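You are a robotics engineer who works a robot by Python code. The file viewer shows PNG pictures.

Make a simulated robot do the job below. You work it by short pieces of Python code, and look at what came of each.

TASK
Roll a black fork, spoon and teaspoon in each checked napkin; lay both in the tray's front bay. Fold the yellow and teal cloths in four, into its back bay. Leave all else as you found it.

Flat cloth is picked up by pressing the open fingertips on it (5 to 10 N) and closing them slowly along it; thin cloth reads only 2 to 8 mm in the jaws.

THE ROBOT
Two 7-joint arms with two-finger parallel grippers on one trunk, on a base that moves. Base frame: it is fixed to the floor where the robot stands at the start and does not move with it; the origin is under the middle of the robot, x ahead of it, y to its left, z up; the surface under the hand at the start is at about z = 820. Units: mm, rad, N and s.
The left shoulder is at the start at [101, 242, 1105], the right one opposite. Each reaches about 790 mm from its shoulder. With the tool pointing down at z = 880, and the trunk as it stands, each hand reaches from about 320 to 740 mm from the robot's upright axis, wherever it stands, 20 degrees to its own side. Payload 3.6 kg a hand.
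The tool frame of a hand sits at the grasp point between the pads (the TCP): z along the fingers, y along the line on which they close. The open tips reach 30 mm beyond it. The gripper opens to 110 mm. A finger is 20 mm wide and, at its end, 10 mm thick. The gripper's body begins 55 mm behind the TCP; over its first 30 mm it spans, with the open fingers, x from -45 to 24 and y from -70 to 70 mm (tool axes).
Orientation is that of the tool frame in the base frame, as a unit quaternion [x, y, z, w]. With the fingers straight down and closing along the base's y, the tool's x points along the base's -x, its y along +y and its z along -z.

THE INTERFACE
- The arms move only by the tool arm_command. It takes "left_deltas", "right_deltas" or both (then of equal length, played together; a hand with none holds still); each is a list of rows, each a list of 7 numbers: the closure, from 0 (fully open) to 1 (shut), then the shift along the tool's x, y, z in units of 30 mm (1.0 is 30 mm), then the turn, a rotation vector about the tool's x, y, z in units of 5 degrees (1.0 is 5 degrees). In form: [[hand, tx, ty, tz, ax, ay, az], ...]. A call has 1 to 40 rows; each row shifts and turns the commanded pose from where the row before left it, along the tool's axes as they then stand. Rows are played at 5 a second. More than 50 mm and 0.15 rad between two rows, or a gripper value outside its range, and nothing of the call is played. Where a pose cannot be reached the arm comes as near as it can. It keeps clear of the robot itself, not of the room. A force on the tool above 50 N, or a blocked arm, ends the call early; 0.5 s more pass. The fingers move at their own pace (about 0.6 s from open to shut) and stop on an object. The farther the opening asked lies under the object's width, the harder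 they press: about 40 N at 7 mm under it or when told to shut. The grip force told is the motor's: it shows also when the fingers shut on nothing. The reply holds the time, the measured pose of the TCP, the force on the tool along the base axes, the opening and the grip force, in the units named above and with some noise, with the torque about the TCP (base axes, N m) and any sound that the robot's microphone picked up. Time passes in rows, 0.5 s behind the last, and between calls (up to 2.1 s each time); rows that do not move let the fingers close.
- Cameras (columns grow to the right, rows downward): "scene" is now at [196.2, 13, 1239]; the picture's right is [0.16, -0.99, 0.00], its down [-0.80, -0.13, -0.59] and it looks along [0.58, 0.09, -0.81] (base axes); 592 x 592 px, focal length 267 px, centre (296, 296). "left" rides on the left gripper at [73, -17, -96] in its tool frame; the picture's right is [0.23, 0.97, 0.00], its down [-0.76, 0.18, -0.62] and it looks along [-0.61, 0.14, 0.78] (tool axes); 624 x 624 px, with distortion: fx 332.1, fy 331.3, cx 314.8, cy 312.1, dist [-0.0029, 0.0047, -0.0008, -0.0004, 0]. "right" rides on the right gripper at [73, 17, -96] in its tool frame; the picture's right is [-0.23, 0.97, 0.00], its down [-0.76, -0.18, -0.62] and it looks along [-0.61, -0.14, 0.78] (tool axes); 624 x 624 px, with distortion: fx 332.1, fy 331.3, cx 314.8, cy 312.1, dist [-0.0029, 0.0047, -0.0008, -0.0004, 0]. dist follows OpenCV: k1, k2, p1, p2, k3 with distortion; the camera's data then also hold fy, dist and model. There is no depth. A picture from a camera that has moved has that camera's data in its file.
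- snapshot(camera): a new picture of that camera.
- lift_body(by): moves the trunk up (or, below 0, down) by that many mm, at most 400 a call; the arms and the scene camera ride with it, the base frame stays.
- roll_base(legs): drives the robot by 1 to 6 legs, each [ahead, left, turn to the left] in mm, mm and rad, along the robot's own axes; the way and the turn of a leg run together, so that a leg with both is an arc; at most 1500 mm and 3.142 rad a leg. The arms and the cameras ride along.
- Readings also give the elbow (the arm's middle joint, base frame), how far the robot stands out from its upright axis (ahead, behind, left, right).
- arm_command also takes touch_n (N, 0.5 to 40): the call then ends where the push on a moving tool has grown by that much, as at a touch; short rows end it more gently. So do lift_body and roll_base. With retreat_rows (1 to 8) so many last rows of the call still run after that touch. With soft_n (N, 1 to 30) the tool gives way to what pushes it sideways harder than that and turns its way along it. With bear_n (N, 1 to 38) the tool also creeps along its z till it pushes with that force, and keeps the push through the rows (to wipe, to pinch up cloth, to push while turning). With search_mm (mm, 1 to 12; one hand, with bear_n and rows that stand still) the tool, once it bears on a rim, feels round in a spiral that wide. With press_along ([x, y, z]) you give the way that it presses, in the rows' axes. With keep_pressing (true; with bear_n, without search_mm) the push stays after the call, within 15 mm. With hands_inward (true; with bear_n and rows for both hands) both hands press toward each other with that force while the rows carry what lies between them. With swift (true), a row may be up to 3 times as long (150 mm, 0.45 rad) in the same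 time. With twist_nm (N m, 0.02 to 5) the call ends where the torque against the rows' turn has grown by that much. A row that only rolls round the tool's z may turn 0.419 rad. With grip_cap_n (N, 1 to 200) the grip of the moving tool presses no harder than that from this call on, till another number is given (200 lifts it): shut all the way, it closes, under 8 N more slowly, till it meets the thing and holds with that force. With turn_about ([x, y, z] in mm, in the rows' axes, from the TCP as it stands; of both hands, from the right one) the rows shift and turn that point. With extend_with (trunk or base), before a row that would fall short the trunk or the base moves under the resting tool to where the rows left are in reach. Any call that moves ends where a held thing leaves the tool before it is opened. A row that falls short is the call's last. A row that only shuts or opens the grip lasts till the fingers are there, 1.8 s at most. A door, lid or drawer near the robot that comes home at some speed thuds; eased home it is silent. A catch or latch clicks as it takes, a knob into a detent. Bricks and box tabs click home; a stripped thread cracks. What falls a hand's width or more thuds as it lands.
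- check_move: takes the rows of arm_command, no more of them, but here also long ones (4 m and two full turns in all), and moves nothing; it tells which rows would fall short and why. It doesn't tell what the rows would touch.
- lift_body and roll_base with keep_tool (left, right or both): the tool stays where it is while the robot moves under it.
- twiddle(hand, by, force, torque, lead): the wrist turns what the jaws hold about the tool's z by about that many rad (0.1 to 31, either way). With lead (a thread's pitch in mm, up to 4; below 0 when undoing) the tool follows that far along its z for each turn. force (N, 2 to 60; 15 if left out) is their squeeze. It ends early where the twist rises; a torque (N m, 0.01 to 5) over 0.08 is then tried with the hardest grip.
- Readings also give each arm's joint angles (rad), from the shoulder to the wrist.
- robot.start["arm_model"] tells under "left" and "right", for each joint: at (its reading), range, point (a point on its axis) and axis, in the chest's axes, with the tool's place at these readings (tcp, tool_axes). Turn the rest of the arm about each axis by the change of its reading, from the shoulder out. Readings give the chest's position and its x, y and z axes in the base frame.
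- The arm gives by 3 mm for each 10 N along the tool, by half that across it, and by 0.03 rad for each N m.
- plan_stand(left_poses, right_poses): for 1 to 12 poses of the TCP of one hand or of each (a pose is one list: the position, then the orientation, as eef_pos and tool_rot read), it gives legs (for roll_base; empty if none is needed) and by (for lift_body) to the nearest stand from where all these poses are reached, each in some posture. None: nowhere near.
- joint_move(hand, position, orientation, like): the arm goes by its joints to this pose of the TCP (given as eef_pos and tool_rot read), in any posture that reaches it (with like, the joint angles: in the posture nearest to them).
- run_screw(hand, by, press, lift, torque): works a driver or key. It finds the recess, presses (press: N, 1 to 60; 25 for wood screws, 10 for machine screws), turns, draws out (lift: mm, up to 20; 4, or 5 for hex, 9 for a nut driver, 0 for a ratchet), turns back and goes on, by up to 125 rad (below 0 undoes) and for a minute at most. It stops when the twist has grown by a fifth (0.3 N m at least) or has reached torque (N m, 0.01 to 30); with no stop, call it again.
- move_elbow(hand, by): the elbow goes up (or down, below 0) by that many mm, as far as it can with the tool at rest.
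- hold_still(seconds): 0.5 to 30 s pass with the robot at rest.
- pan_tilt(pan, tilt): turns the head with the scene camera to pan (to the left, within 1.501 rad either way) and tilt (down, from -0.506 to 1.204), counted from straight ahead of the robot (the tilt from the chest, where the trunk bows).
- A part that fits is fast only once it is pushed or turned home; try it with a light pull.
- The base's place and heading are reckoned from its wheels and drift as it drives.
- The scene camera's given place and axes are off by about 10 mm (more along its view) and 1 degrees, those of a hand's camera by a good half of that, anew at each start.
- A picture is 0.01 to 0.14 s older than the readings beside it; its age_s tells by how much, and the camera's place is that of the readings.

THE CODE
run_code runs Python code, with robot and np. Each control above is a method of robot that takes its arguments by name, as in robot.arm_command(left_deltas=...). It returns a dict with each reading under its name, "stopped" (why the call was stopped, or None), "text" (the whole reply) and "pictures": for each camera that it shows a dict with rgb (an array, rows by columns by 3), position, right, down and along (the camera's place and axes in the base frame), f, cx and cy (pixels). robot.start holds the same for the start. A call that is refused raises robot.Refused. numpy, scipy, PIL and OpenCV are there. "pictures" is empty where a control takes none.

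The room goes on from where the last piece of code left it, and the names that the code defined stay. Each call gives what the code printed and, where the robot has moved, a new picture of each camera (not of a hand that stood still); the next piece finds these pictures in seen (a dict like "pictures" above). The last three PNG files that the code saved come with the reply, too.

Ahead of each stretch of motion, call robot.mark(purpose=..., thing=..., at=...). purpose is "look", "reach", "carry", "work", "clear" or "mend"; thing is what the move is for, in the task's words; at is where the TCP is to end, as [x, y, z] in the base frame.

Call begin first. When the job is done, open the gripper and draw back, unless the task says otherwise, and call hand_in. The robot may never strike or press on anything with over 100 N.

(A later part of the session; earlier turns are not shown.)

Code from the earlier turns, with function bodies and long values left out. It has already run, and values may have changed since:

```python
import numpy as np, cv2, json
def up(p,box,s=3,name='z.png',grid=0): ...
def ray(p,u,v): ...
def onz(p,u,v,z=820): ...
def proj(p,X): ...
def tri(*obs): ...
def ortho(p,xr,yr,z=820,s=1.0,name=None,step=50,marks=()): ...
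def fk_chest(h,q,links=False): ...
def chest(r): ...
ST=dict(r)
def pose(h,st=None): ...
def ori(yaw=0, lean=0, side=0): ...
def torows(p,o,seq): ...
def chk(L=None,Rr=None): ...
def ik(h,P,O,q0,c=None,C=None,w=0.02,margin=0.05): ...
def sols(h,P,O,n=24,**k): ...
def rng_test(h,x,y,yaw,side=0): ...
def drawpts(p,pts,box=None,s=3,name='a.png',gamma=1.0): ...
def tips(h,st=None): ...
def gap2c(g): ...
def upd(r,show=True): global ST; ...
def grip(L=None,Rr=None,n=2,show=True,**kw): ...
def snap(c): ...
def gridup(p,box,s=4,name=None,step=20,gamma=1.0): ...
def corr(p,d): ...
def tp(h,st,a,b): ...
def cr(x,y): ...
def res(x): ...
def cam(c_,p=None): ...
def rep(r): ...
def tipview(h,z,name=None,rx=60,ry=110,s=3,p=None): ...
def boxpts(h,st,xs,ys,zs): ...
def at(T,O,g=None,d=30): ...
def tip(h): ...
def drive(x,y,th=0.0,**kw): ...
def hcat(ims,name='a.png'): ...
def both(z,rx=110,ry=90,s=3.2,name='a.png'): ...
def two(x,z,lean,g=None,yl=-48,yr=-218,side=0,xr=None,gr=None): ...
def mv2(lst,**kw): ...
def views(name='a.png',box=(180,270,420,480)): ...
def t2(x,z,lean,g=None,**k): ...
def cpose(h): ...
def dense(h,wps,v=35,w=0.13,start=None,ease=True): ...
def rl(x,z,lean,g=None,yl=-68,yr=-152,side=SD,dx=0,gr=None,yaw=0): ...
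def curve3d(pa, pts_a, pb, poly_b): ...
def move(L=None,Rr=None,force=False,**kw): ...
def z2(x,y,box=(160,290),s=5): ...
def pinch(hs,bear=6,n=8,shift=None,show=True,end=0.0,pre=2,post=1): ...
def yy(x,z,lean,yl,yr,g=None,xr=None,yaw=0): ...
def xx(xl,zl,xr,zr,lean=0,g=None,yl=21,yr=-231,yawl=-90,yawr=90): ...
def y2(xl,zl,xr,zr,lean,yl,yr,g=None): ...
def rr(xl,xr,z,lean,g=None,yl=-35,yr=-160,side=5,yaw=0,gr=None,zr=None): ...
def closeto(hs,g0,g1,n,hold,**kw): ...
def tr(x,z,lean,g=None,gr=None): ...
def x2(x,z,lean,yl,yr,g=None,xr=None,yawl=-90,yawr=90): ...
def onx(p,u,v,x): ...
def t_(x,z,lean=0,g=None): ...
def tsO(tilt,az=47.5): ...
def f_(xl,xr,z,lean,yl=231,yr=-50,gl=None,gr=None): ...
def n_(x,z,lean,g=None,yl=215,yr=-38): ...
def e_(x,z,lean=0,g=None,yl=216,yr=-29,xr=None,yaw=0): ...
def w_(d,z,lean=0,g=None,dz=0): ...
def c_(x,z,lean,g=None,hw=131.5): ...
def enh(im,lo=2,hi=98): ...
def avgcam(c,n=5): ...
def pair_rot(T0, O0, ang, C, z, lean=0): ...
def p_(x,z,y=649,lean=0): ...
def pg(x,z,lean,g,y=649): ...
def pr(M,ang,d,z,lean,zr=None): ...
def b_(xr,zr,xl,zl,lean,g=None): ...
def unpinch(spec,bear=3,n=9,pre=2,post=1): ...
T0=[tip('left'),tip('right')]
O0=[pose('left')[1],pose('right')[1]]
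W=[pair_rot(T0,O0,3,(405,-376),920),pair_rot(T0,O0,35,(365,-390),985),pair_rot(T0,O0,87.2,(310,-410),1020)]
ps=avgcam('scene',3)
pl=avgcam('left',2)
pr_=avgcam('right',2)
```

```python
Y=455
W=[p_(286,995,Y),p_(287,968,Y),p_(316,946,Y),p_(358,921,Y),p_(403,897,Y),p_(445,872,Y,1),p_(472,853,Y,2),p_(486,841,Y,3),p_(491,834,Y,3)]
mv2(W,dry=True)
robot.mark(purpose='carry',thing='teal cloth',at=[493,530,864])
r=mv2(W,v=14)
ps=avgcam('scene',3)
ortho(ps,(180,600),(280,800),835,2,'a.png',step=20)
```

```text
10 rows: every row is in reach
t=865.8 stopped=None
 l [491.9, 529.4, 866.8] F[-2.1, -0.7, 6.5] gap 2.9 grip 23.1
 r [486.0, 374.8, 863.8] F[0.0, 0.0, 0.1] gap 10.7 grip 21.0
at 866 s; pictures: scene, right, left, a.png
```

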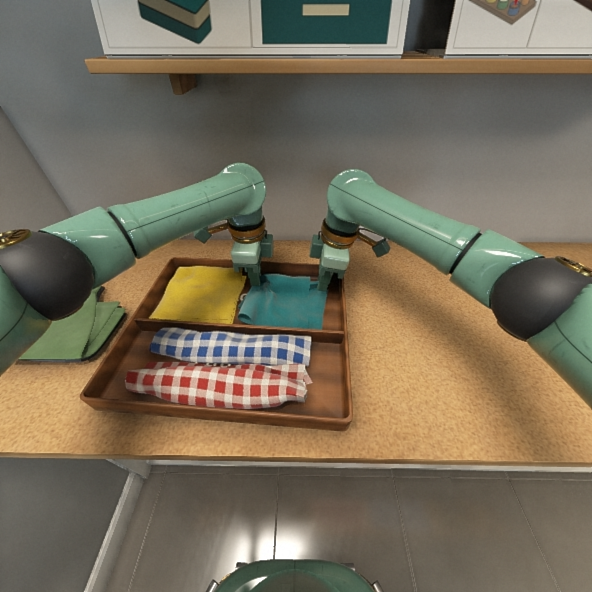

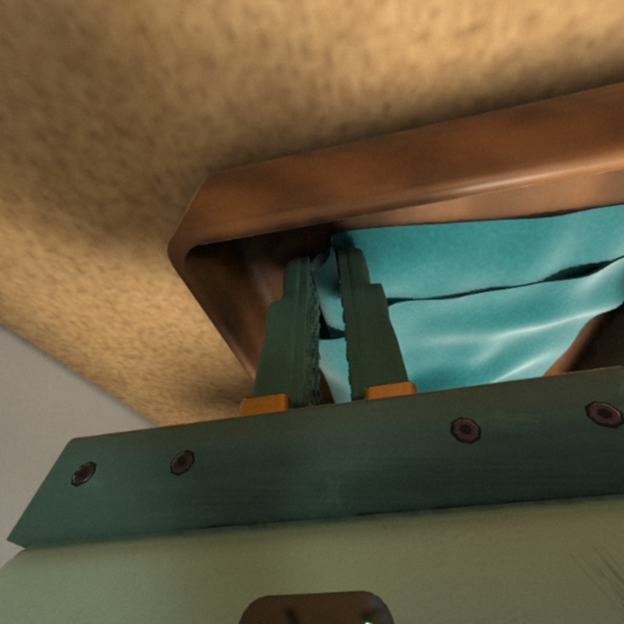

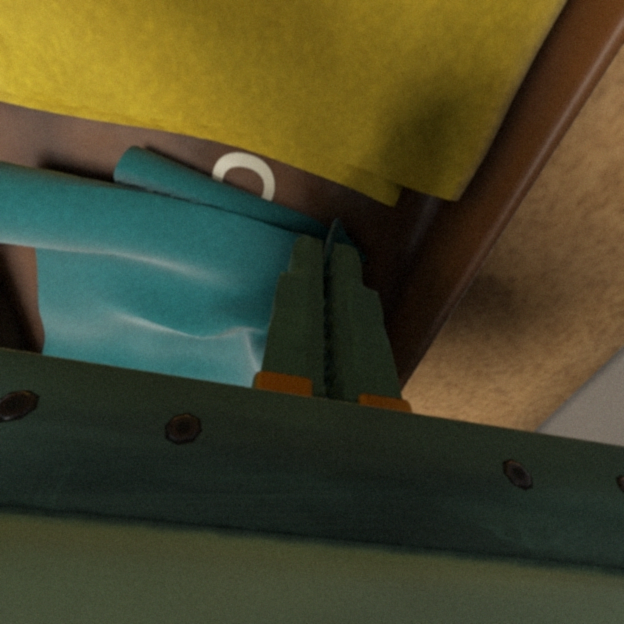

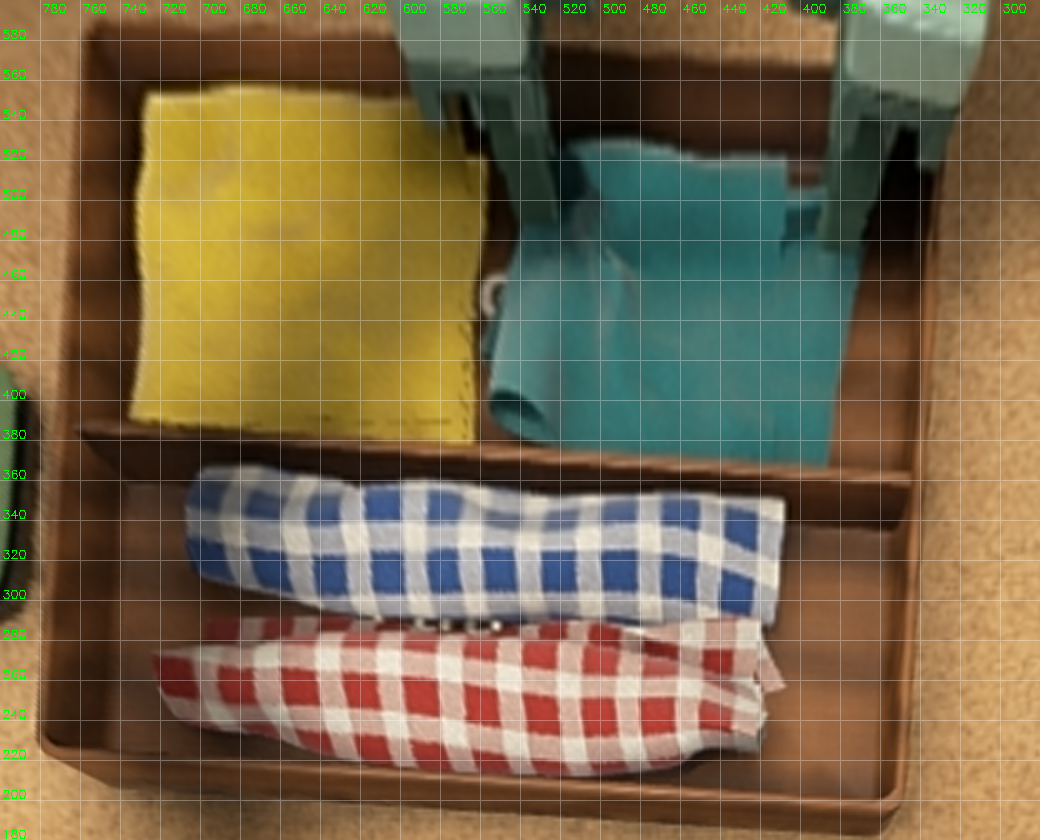

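```python
pl=avgcam('left',3);pr_=avgcam('right',3);ps=avgcam('scene',6)
hcat([ortho(pl,(340,560),(440,600),830,3.6,None,step=20),ortho(pr_,(340,560),(330,490),828,3.6,None,step=20)],'a.png')
gridup(ps,(225,255,355,345),8,'b.png',gamma=0.7,step=10)
print(tip('left'),tip('right'))
```

```text
[493.55470101 529.39675937 836.84566886] [487.58125704 378.95141465 834.13073337]
at 866 s; pictures: a.png, b.png
```

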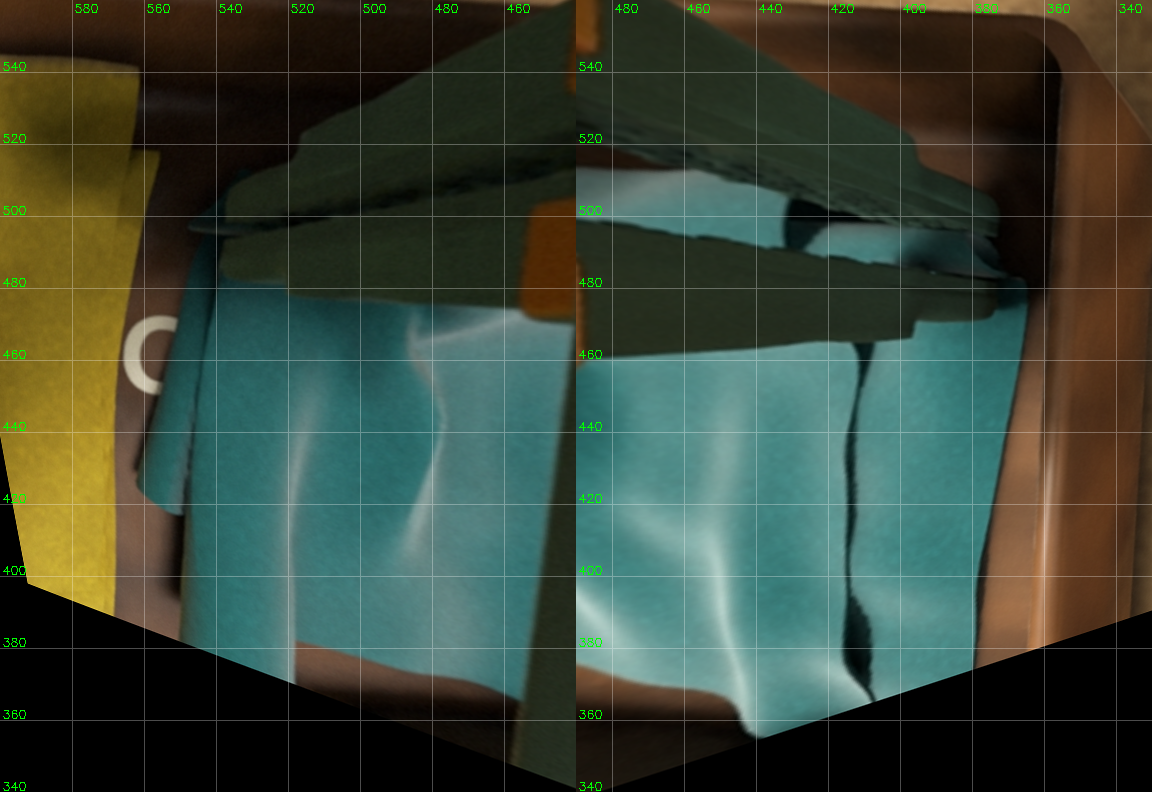

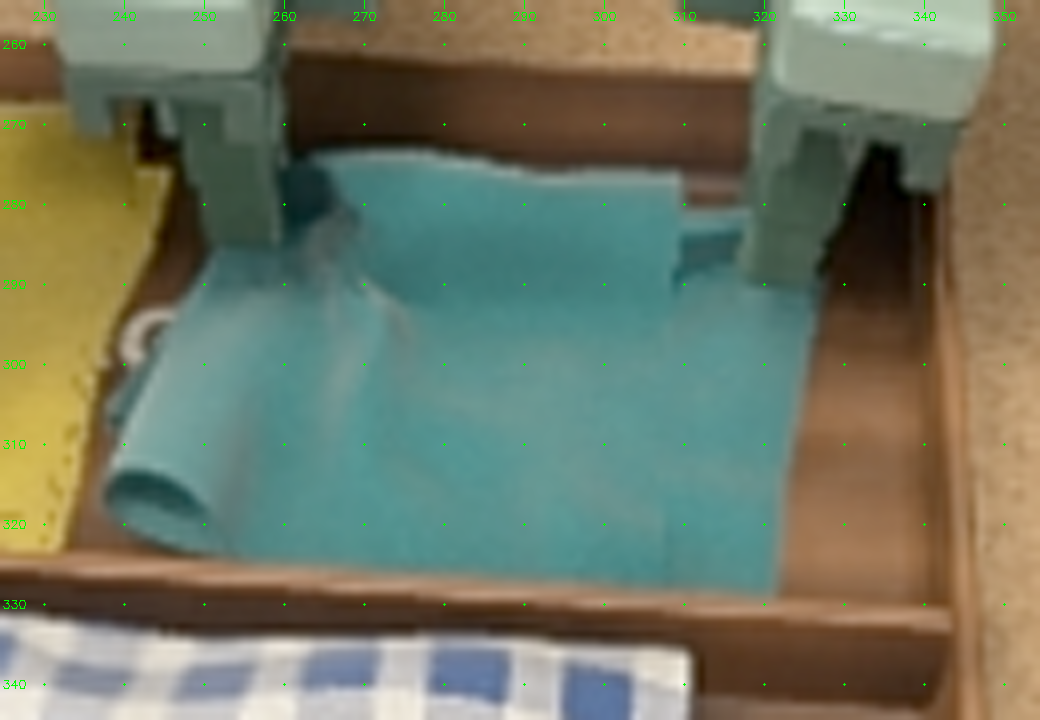

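```python
def pq(x,z,lean,gl,gr,dzl=0):
    a,b=p_(x,z,Y,lean);return (a[0]+np.array([0,0,dzl]),a[1],gl),(b[0],b[1],gr)
W=[pq(500,837,6,16,20,3),pq(507,847,9,16,20,3),pq(508,874,10,16,20,2),pq(470,906,6,24,24),pq(420,930,2,36,36)]
mv2(W,dry=True)
robot.mark(purpose='clear',thing='teal cloth',at=[422,530,960])
r=grip(16,20,n=3)
r=mv2(W,v=14)
ps=avgcam('scene',4)
ortho(ps,(180,600),(280,800),830,2,'a.png',step=20)
```

```text
6 rows: every row is in reach
t=867.7 stopped=None
 l [492.9, 529.2, 866.7] F[-0.4, -0.3, 0.2] gap 15.9 grip 0.2
 r [486.5, 375.0, 863.1] F[0.1, -0.9, 0.0] gap 19.7 grip 0.0
t=870.9 stopped=None
 l [421.7, 531.6, 956.8] F[-0.1, -0.2, -0.1] gap 36.2 grip 0.0
 r [414.6, 375.9, 959.5] F[0.0, -0.9, 0.0] gap 36.8 grip 0.1
at 871 s; pictures: scene, right, left, a.png
```

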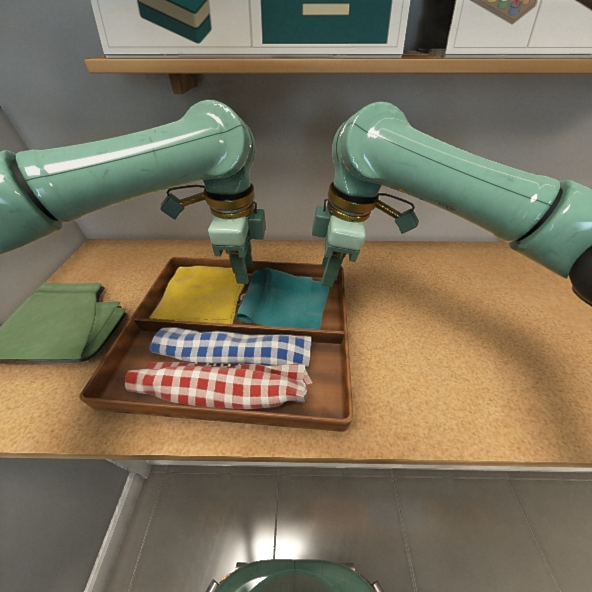

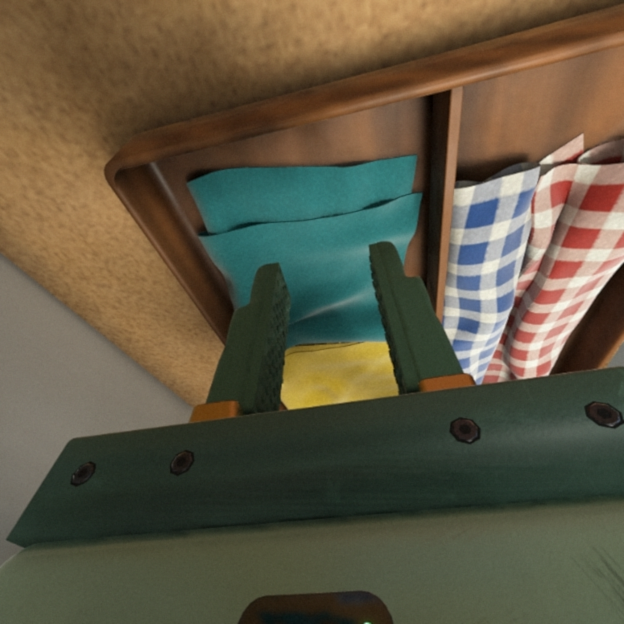

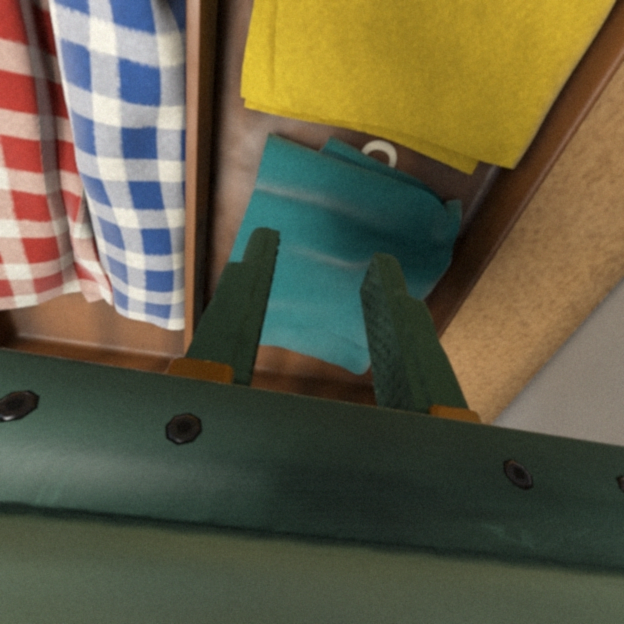

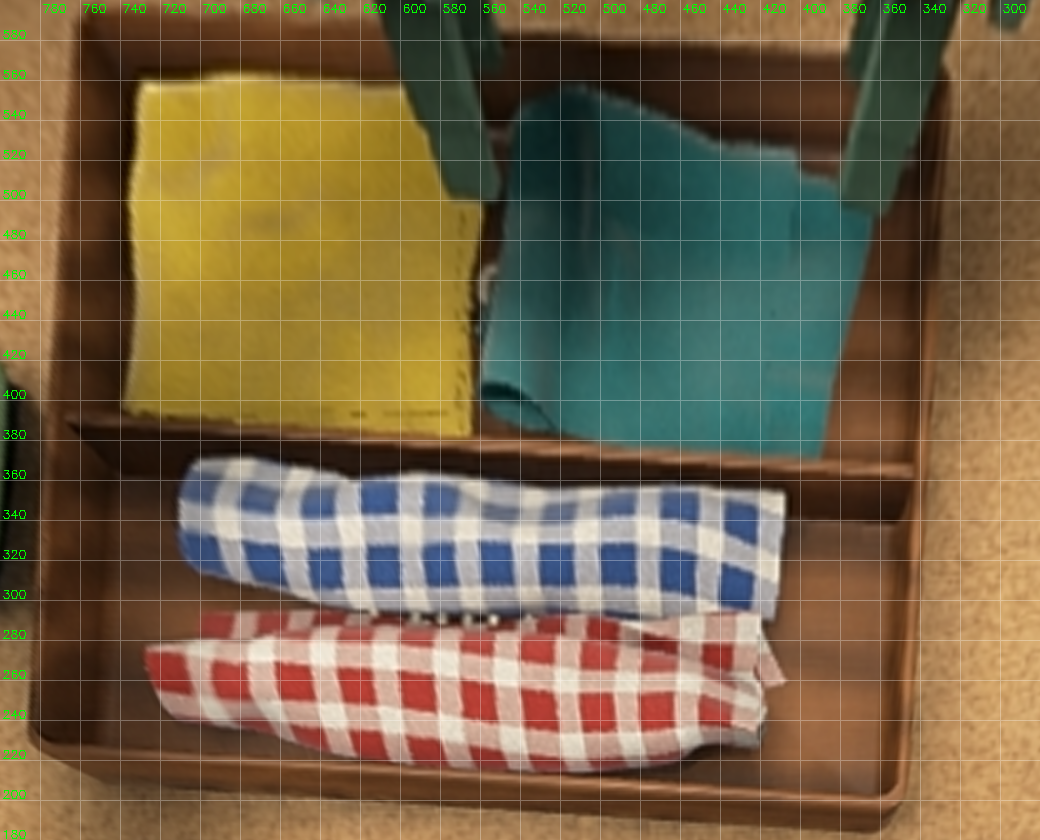

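```python
pl=avgcam('left',4);pr_=avgcam('right',4);ps=avgcam('scene',6)
hcat([gridup(pl,(200,90,500,400),2.4,gamma=0.7),gridup(pr_,(150,100,460,410),2.4,gamma=0.7)],'a.png')
gridup(ps,(130,245,360,350),5,'b.png',gamma=0.7,step=10)
hcat([ortho(pl,(340,570),(340,600),832,2.6,None,step=20),ortho(pr_,(340,570),(340,600),832,2.6,None,step=20)],'c.png')
```

```text
at 871 s; pictures: a.png, b.png, c.png
```

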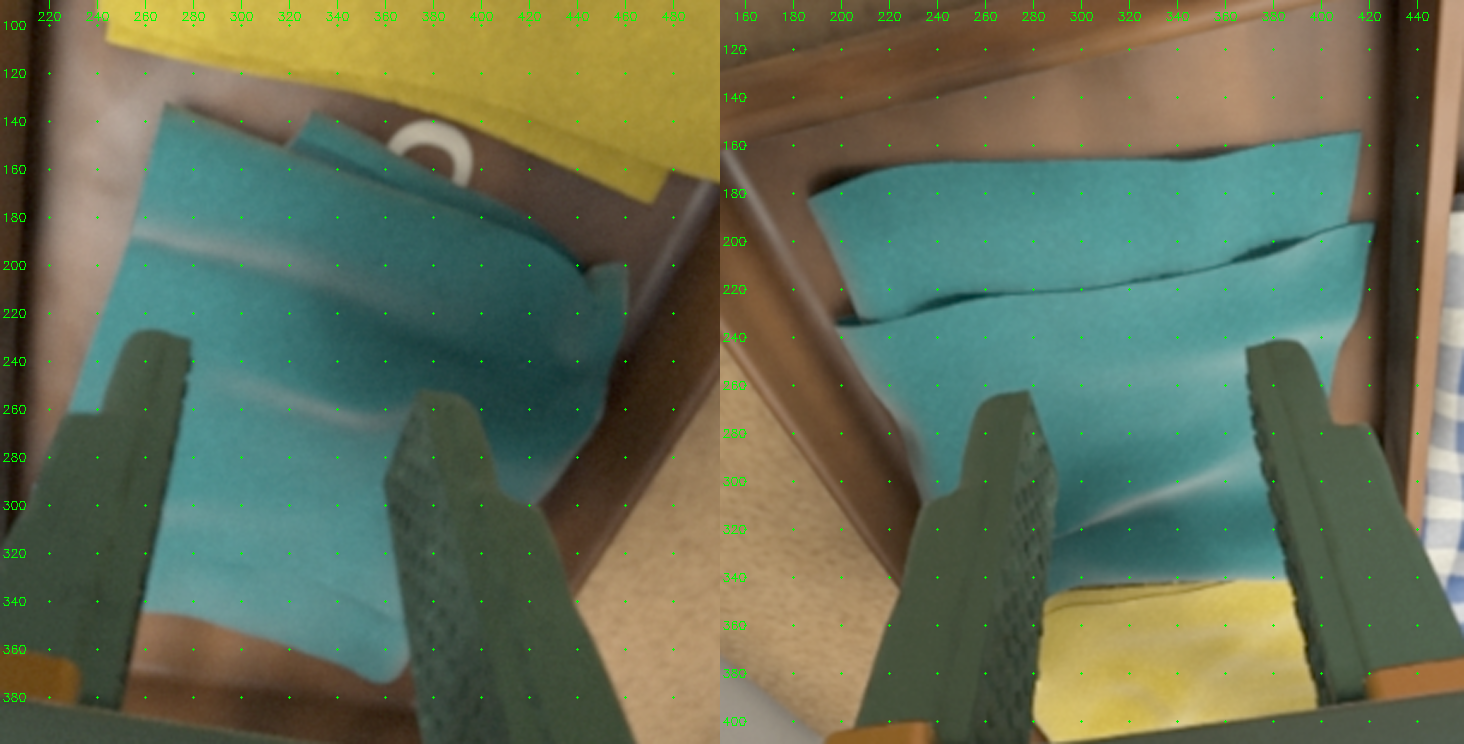

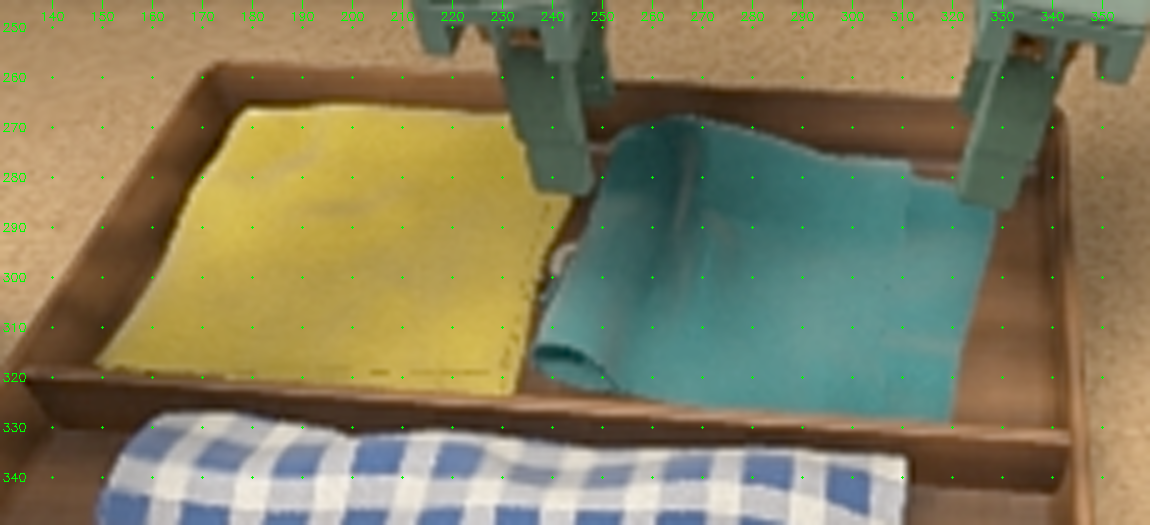

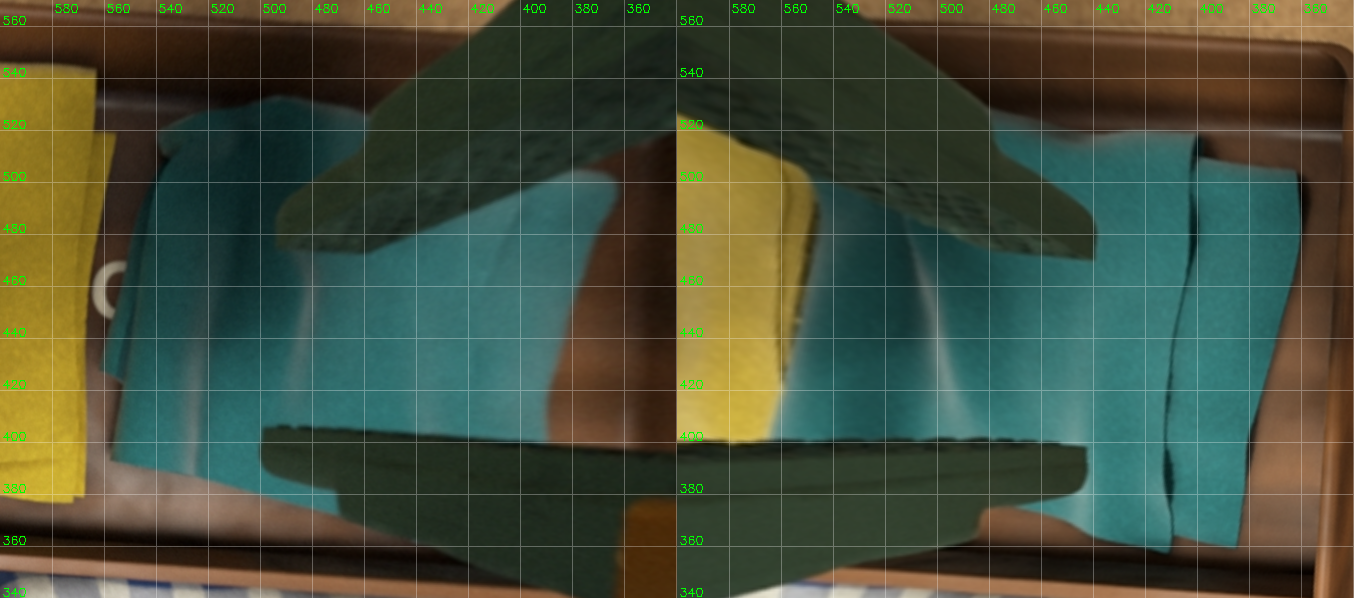

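```python
for x in (505,515,525,533): print(x,onx(ps,266,268,x),onx(ps,200,265.5,x+8))
print(tri((ps,237,314.5),(pl,269,133)))
print(tri((ps,311,277),(pr_,197,234)))
print(tri((ps,251,276),(pl,460,200)))
```

```text
505 [505.  504.7 872.5] [513.  653.6 871.3]
515 [515.  506.3 864.2] [523.  658.5 863.1]
525 [525.  508.  855.8] [533.  663.3 854.8]
533 [533.  509.3 849.1] [541.  667.2 848.2]
(array([395.1, 557.2, 841.3]), [2.3, 2.3])
(array([521.9, 402.1, 829.5]), [2.3, 2.3])
(array([513.6, 542.5, 841.4]), [0.6, 0.6])
at 871 s; pictures: none, as the robot has not moved
```

```python
W=[(at([350,560,985],ori(-92,2),70),at([345,340,985],ori(88,2),70)),(at([270,590,1040],ori(-90,0),108),at([270,280,1040],ori(90,0),108))]
mv2(W,dry=True)
robot.mark(purpose='clear',thing='tray',at=[270,590,1070])
r=mv2(W,v=26,hold=1)
print(ST['left_elbow'])
ps=avgcam('scene',6)
gridup(ps,(60,240,380,450),3.6,'a.png',gamma=0.8)
pl=avgcam('left',3);pr_=avgcam('right',3)
hcat([gridup(pl,(150,0,560,410),1.8),gridup(pr_,(120,100,470,450),738/350)],'b.png')
```

```text
7 rows: every row is in reach
t=873.0 stopped=None
 l [270.4, 590.5, 1069.4] F[-0.1, -0.4, -0.4] gap 108.2 grip 0.0
 r [269.5, 280.2, 1069.2] F[0.1, -0.5, 0.1] gap 107.9 grip 0.2
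[170.0, 859.1, 1218.0]
at 873 s; pictures: scene, right, left, a.png, b.png
```

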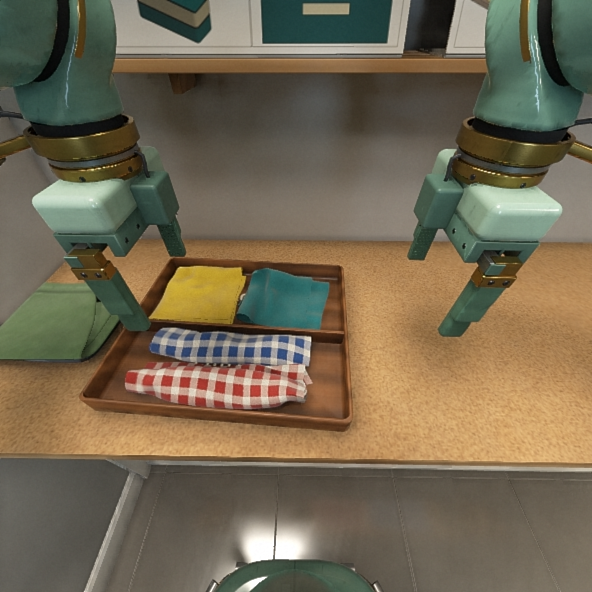

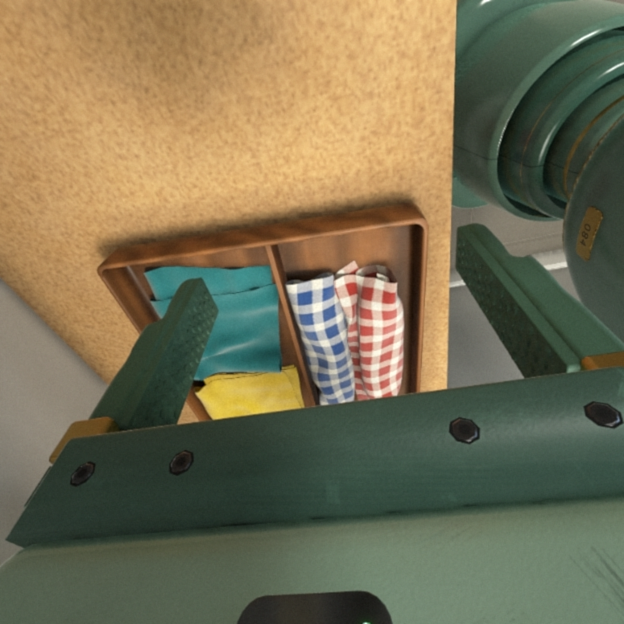

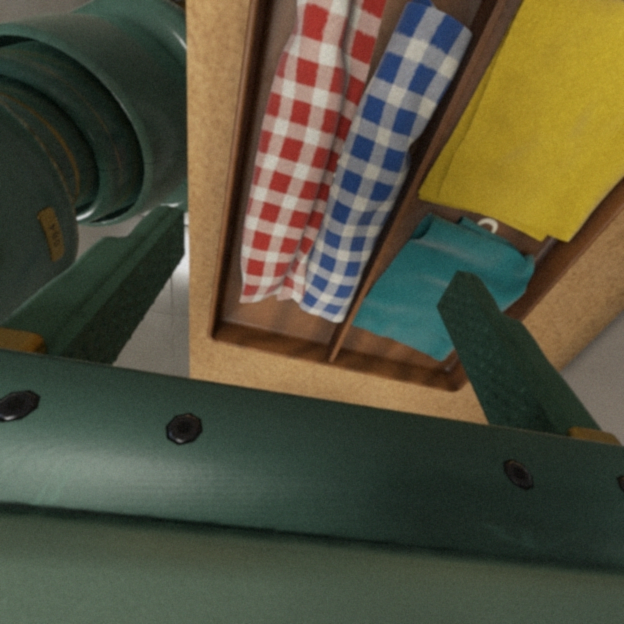

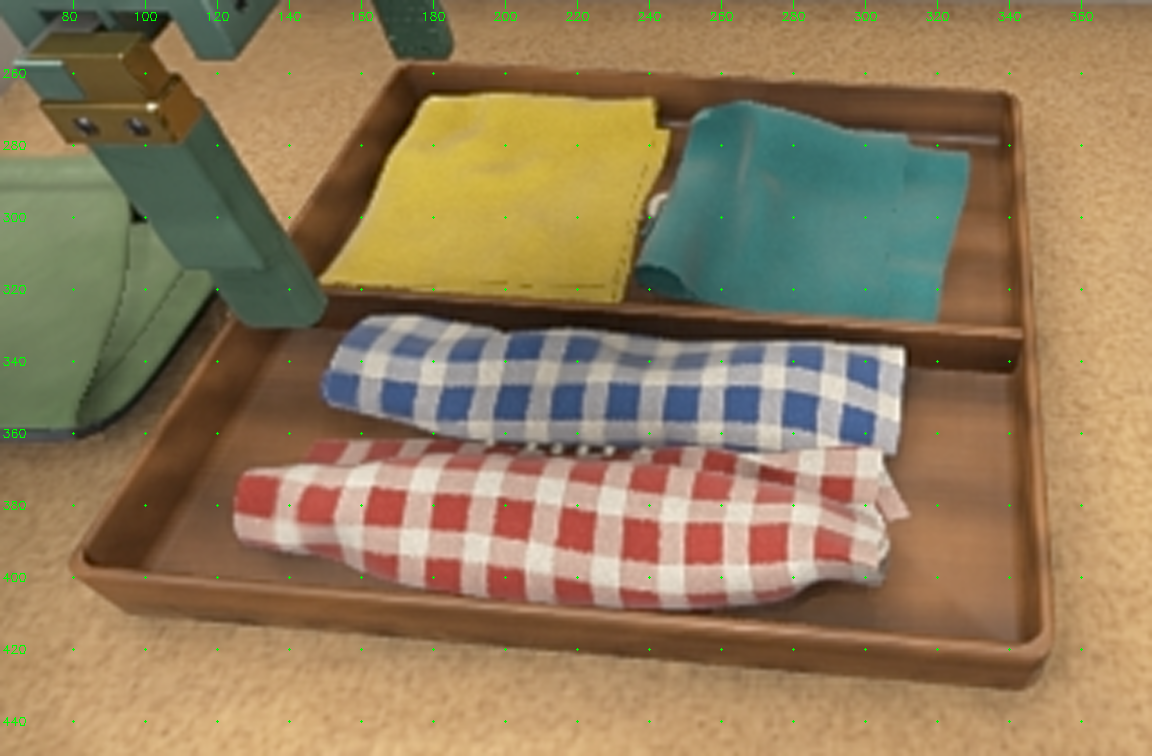

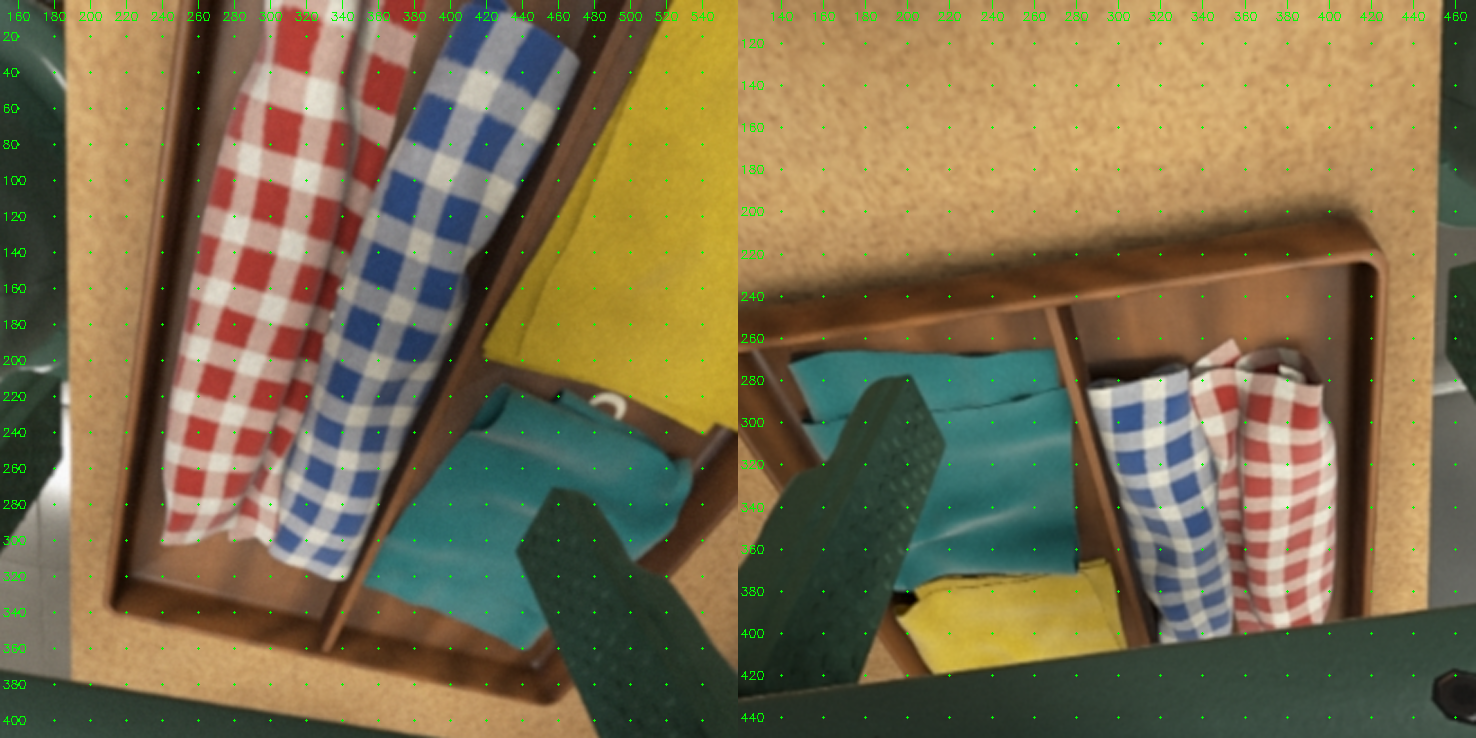

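Request:
hand_in()

```text
Handed in.
```

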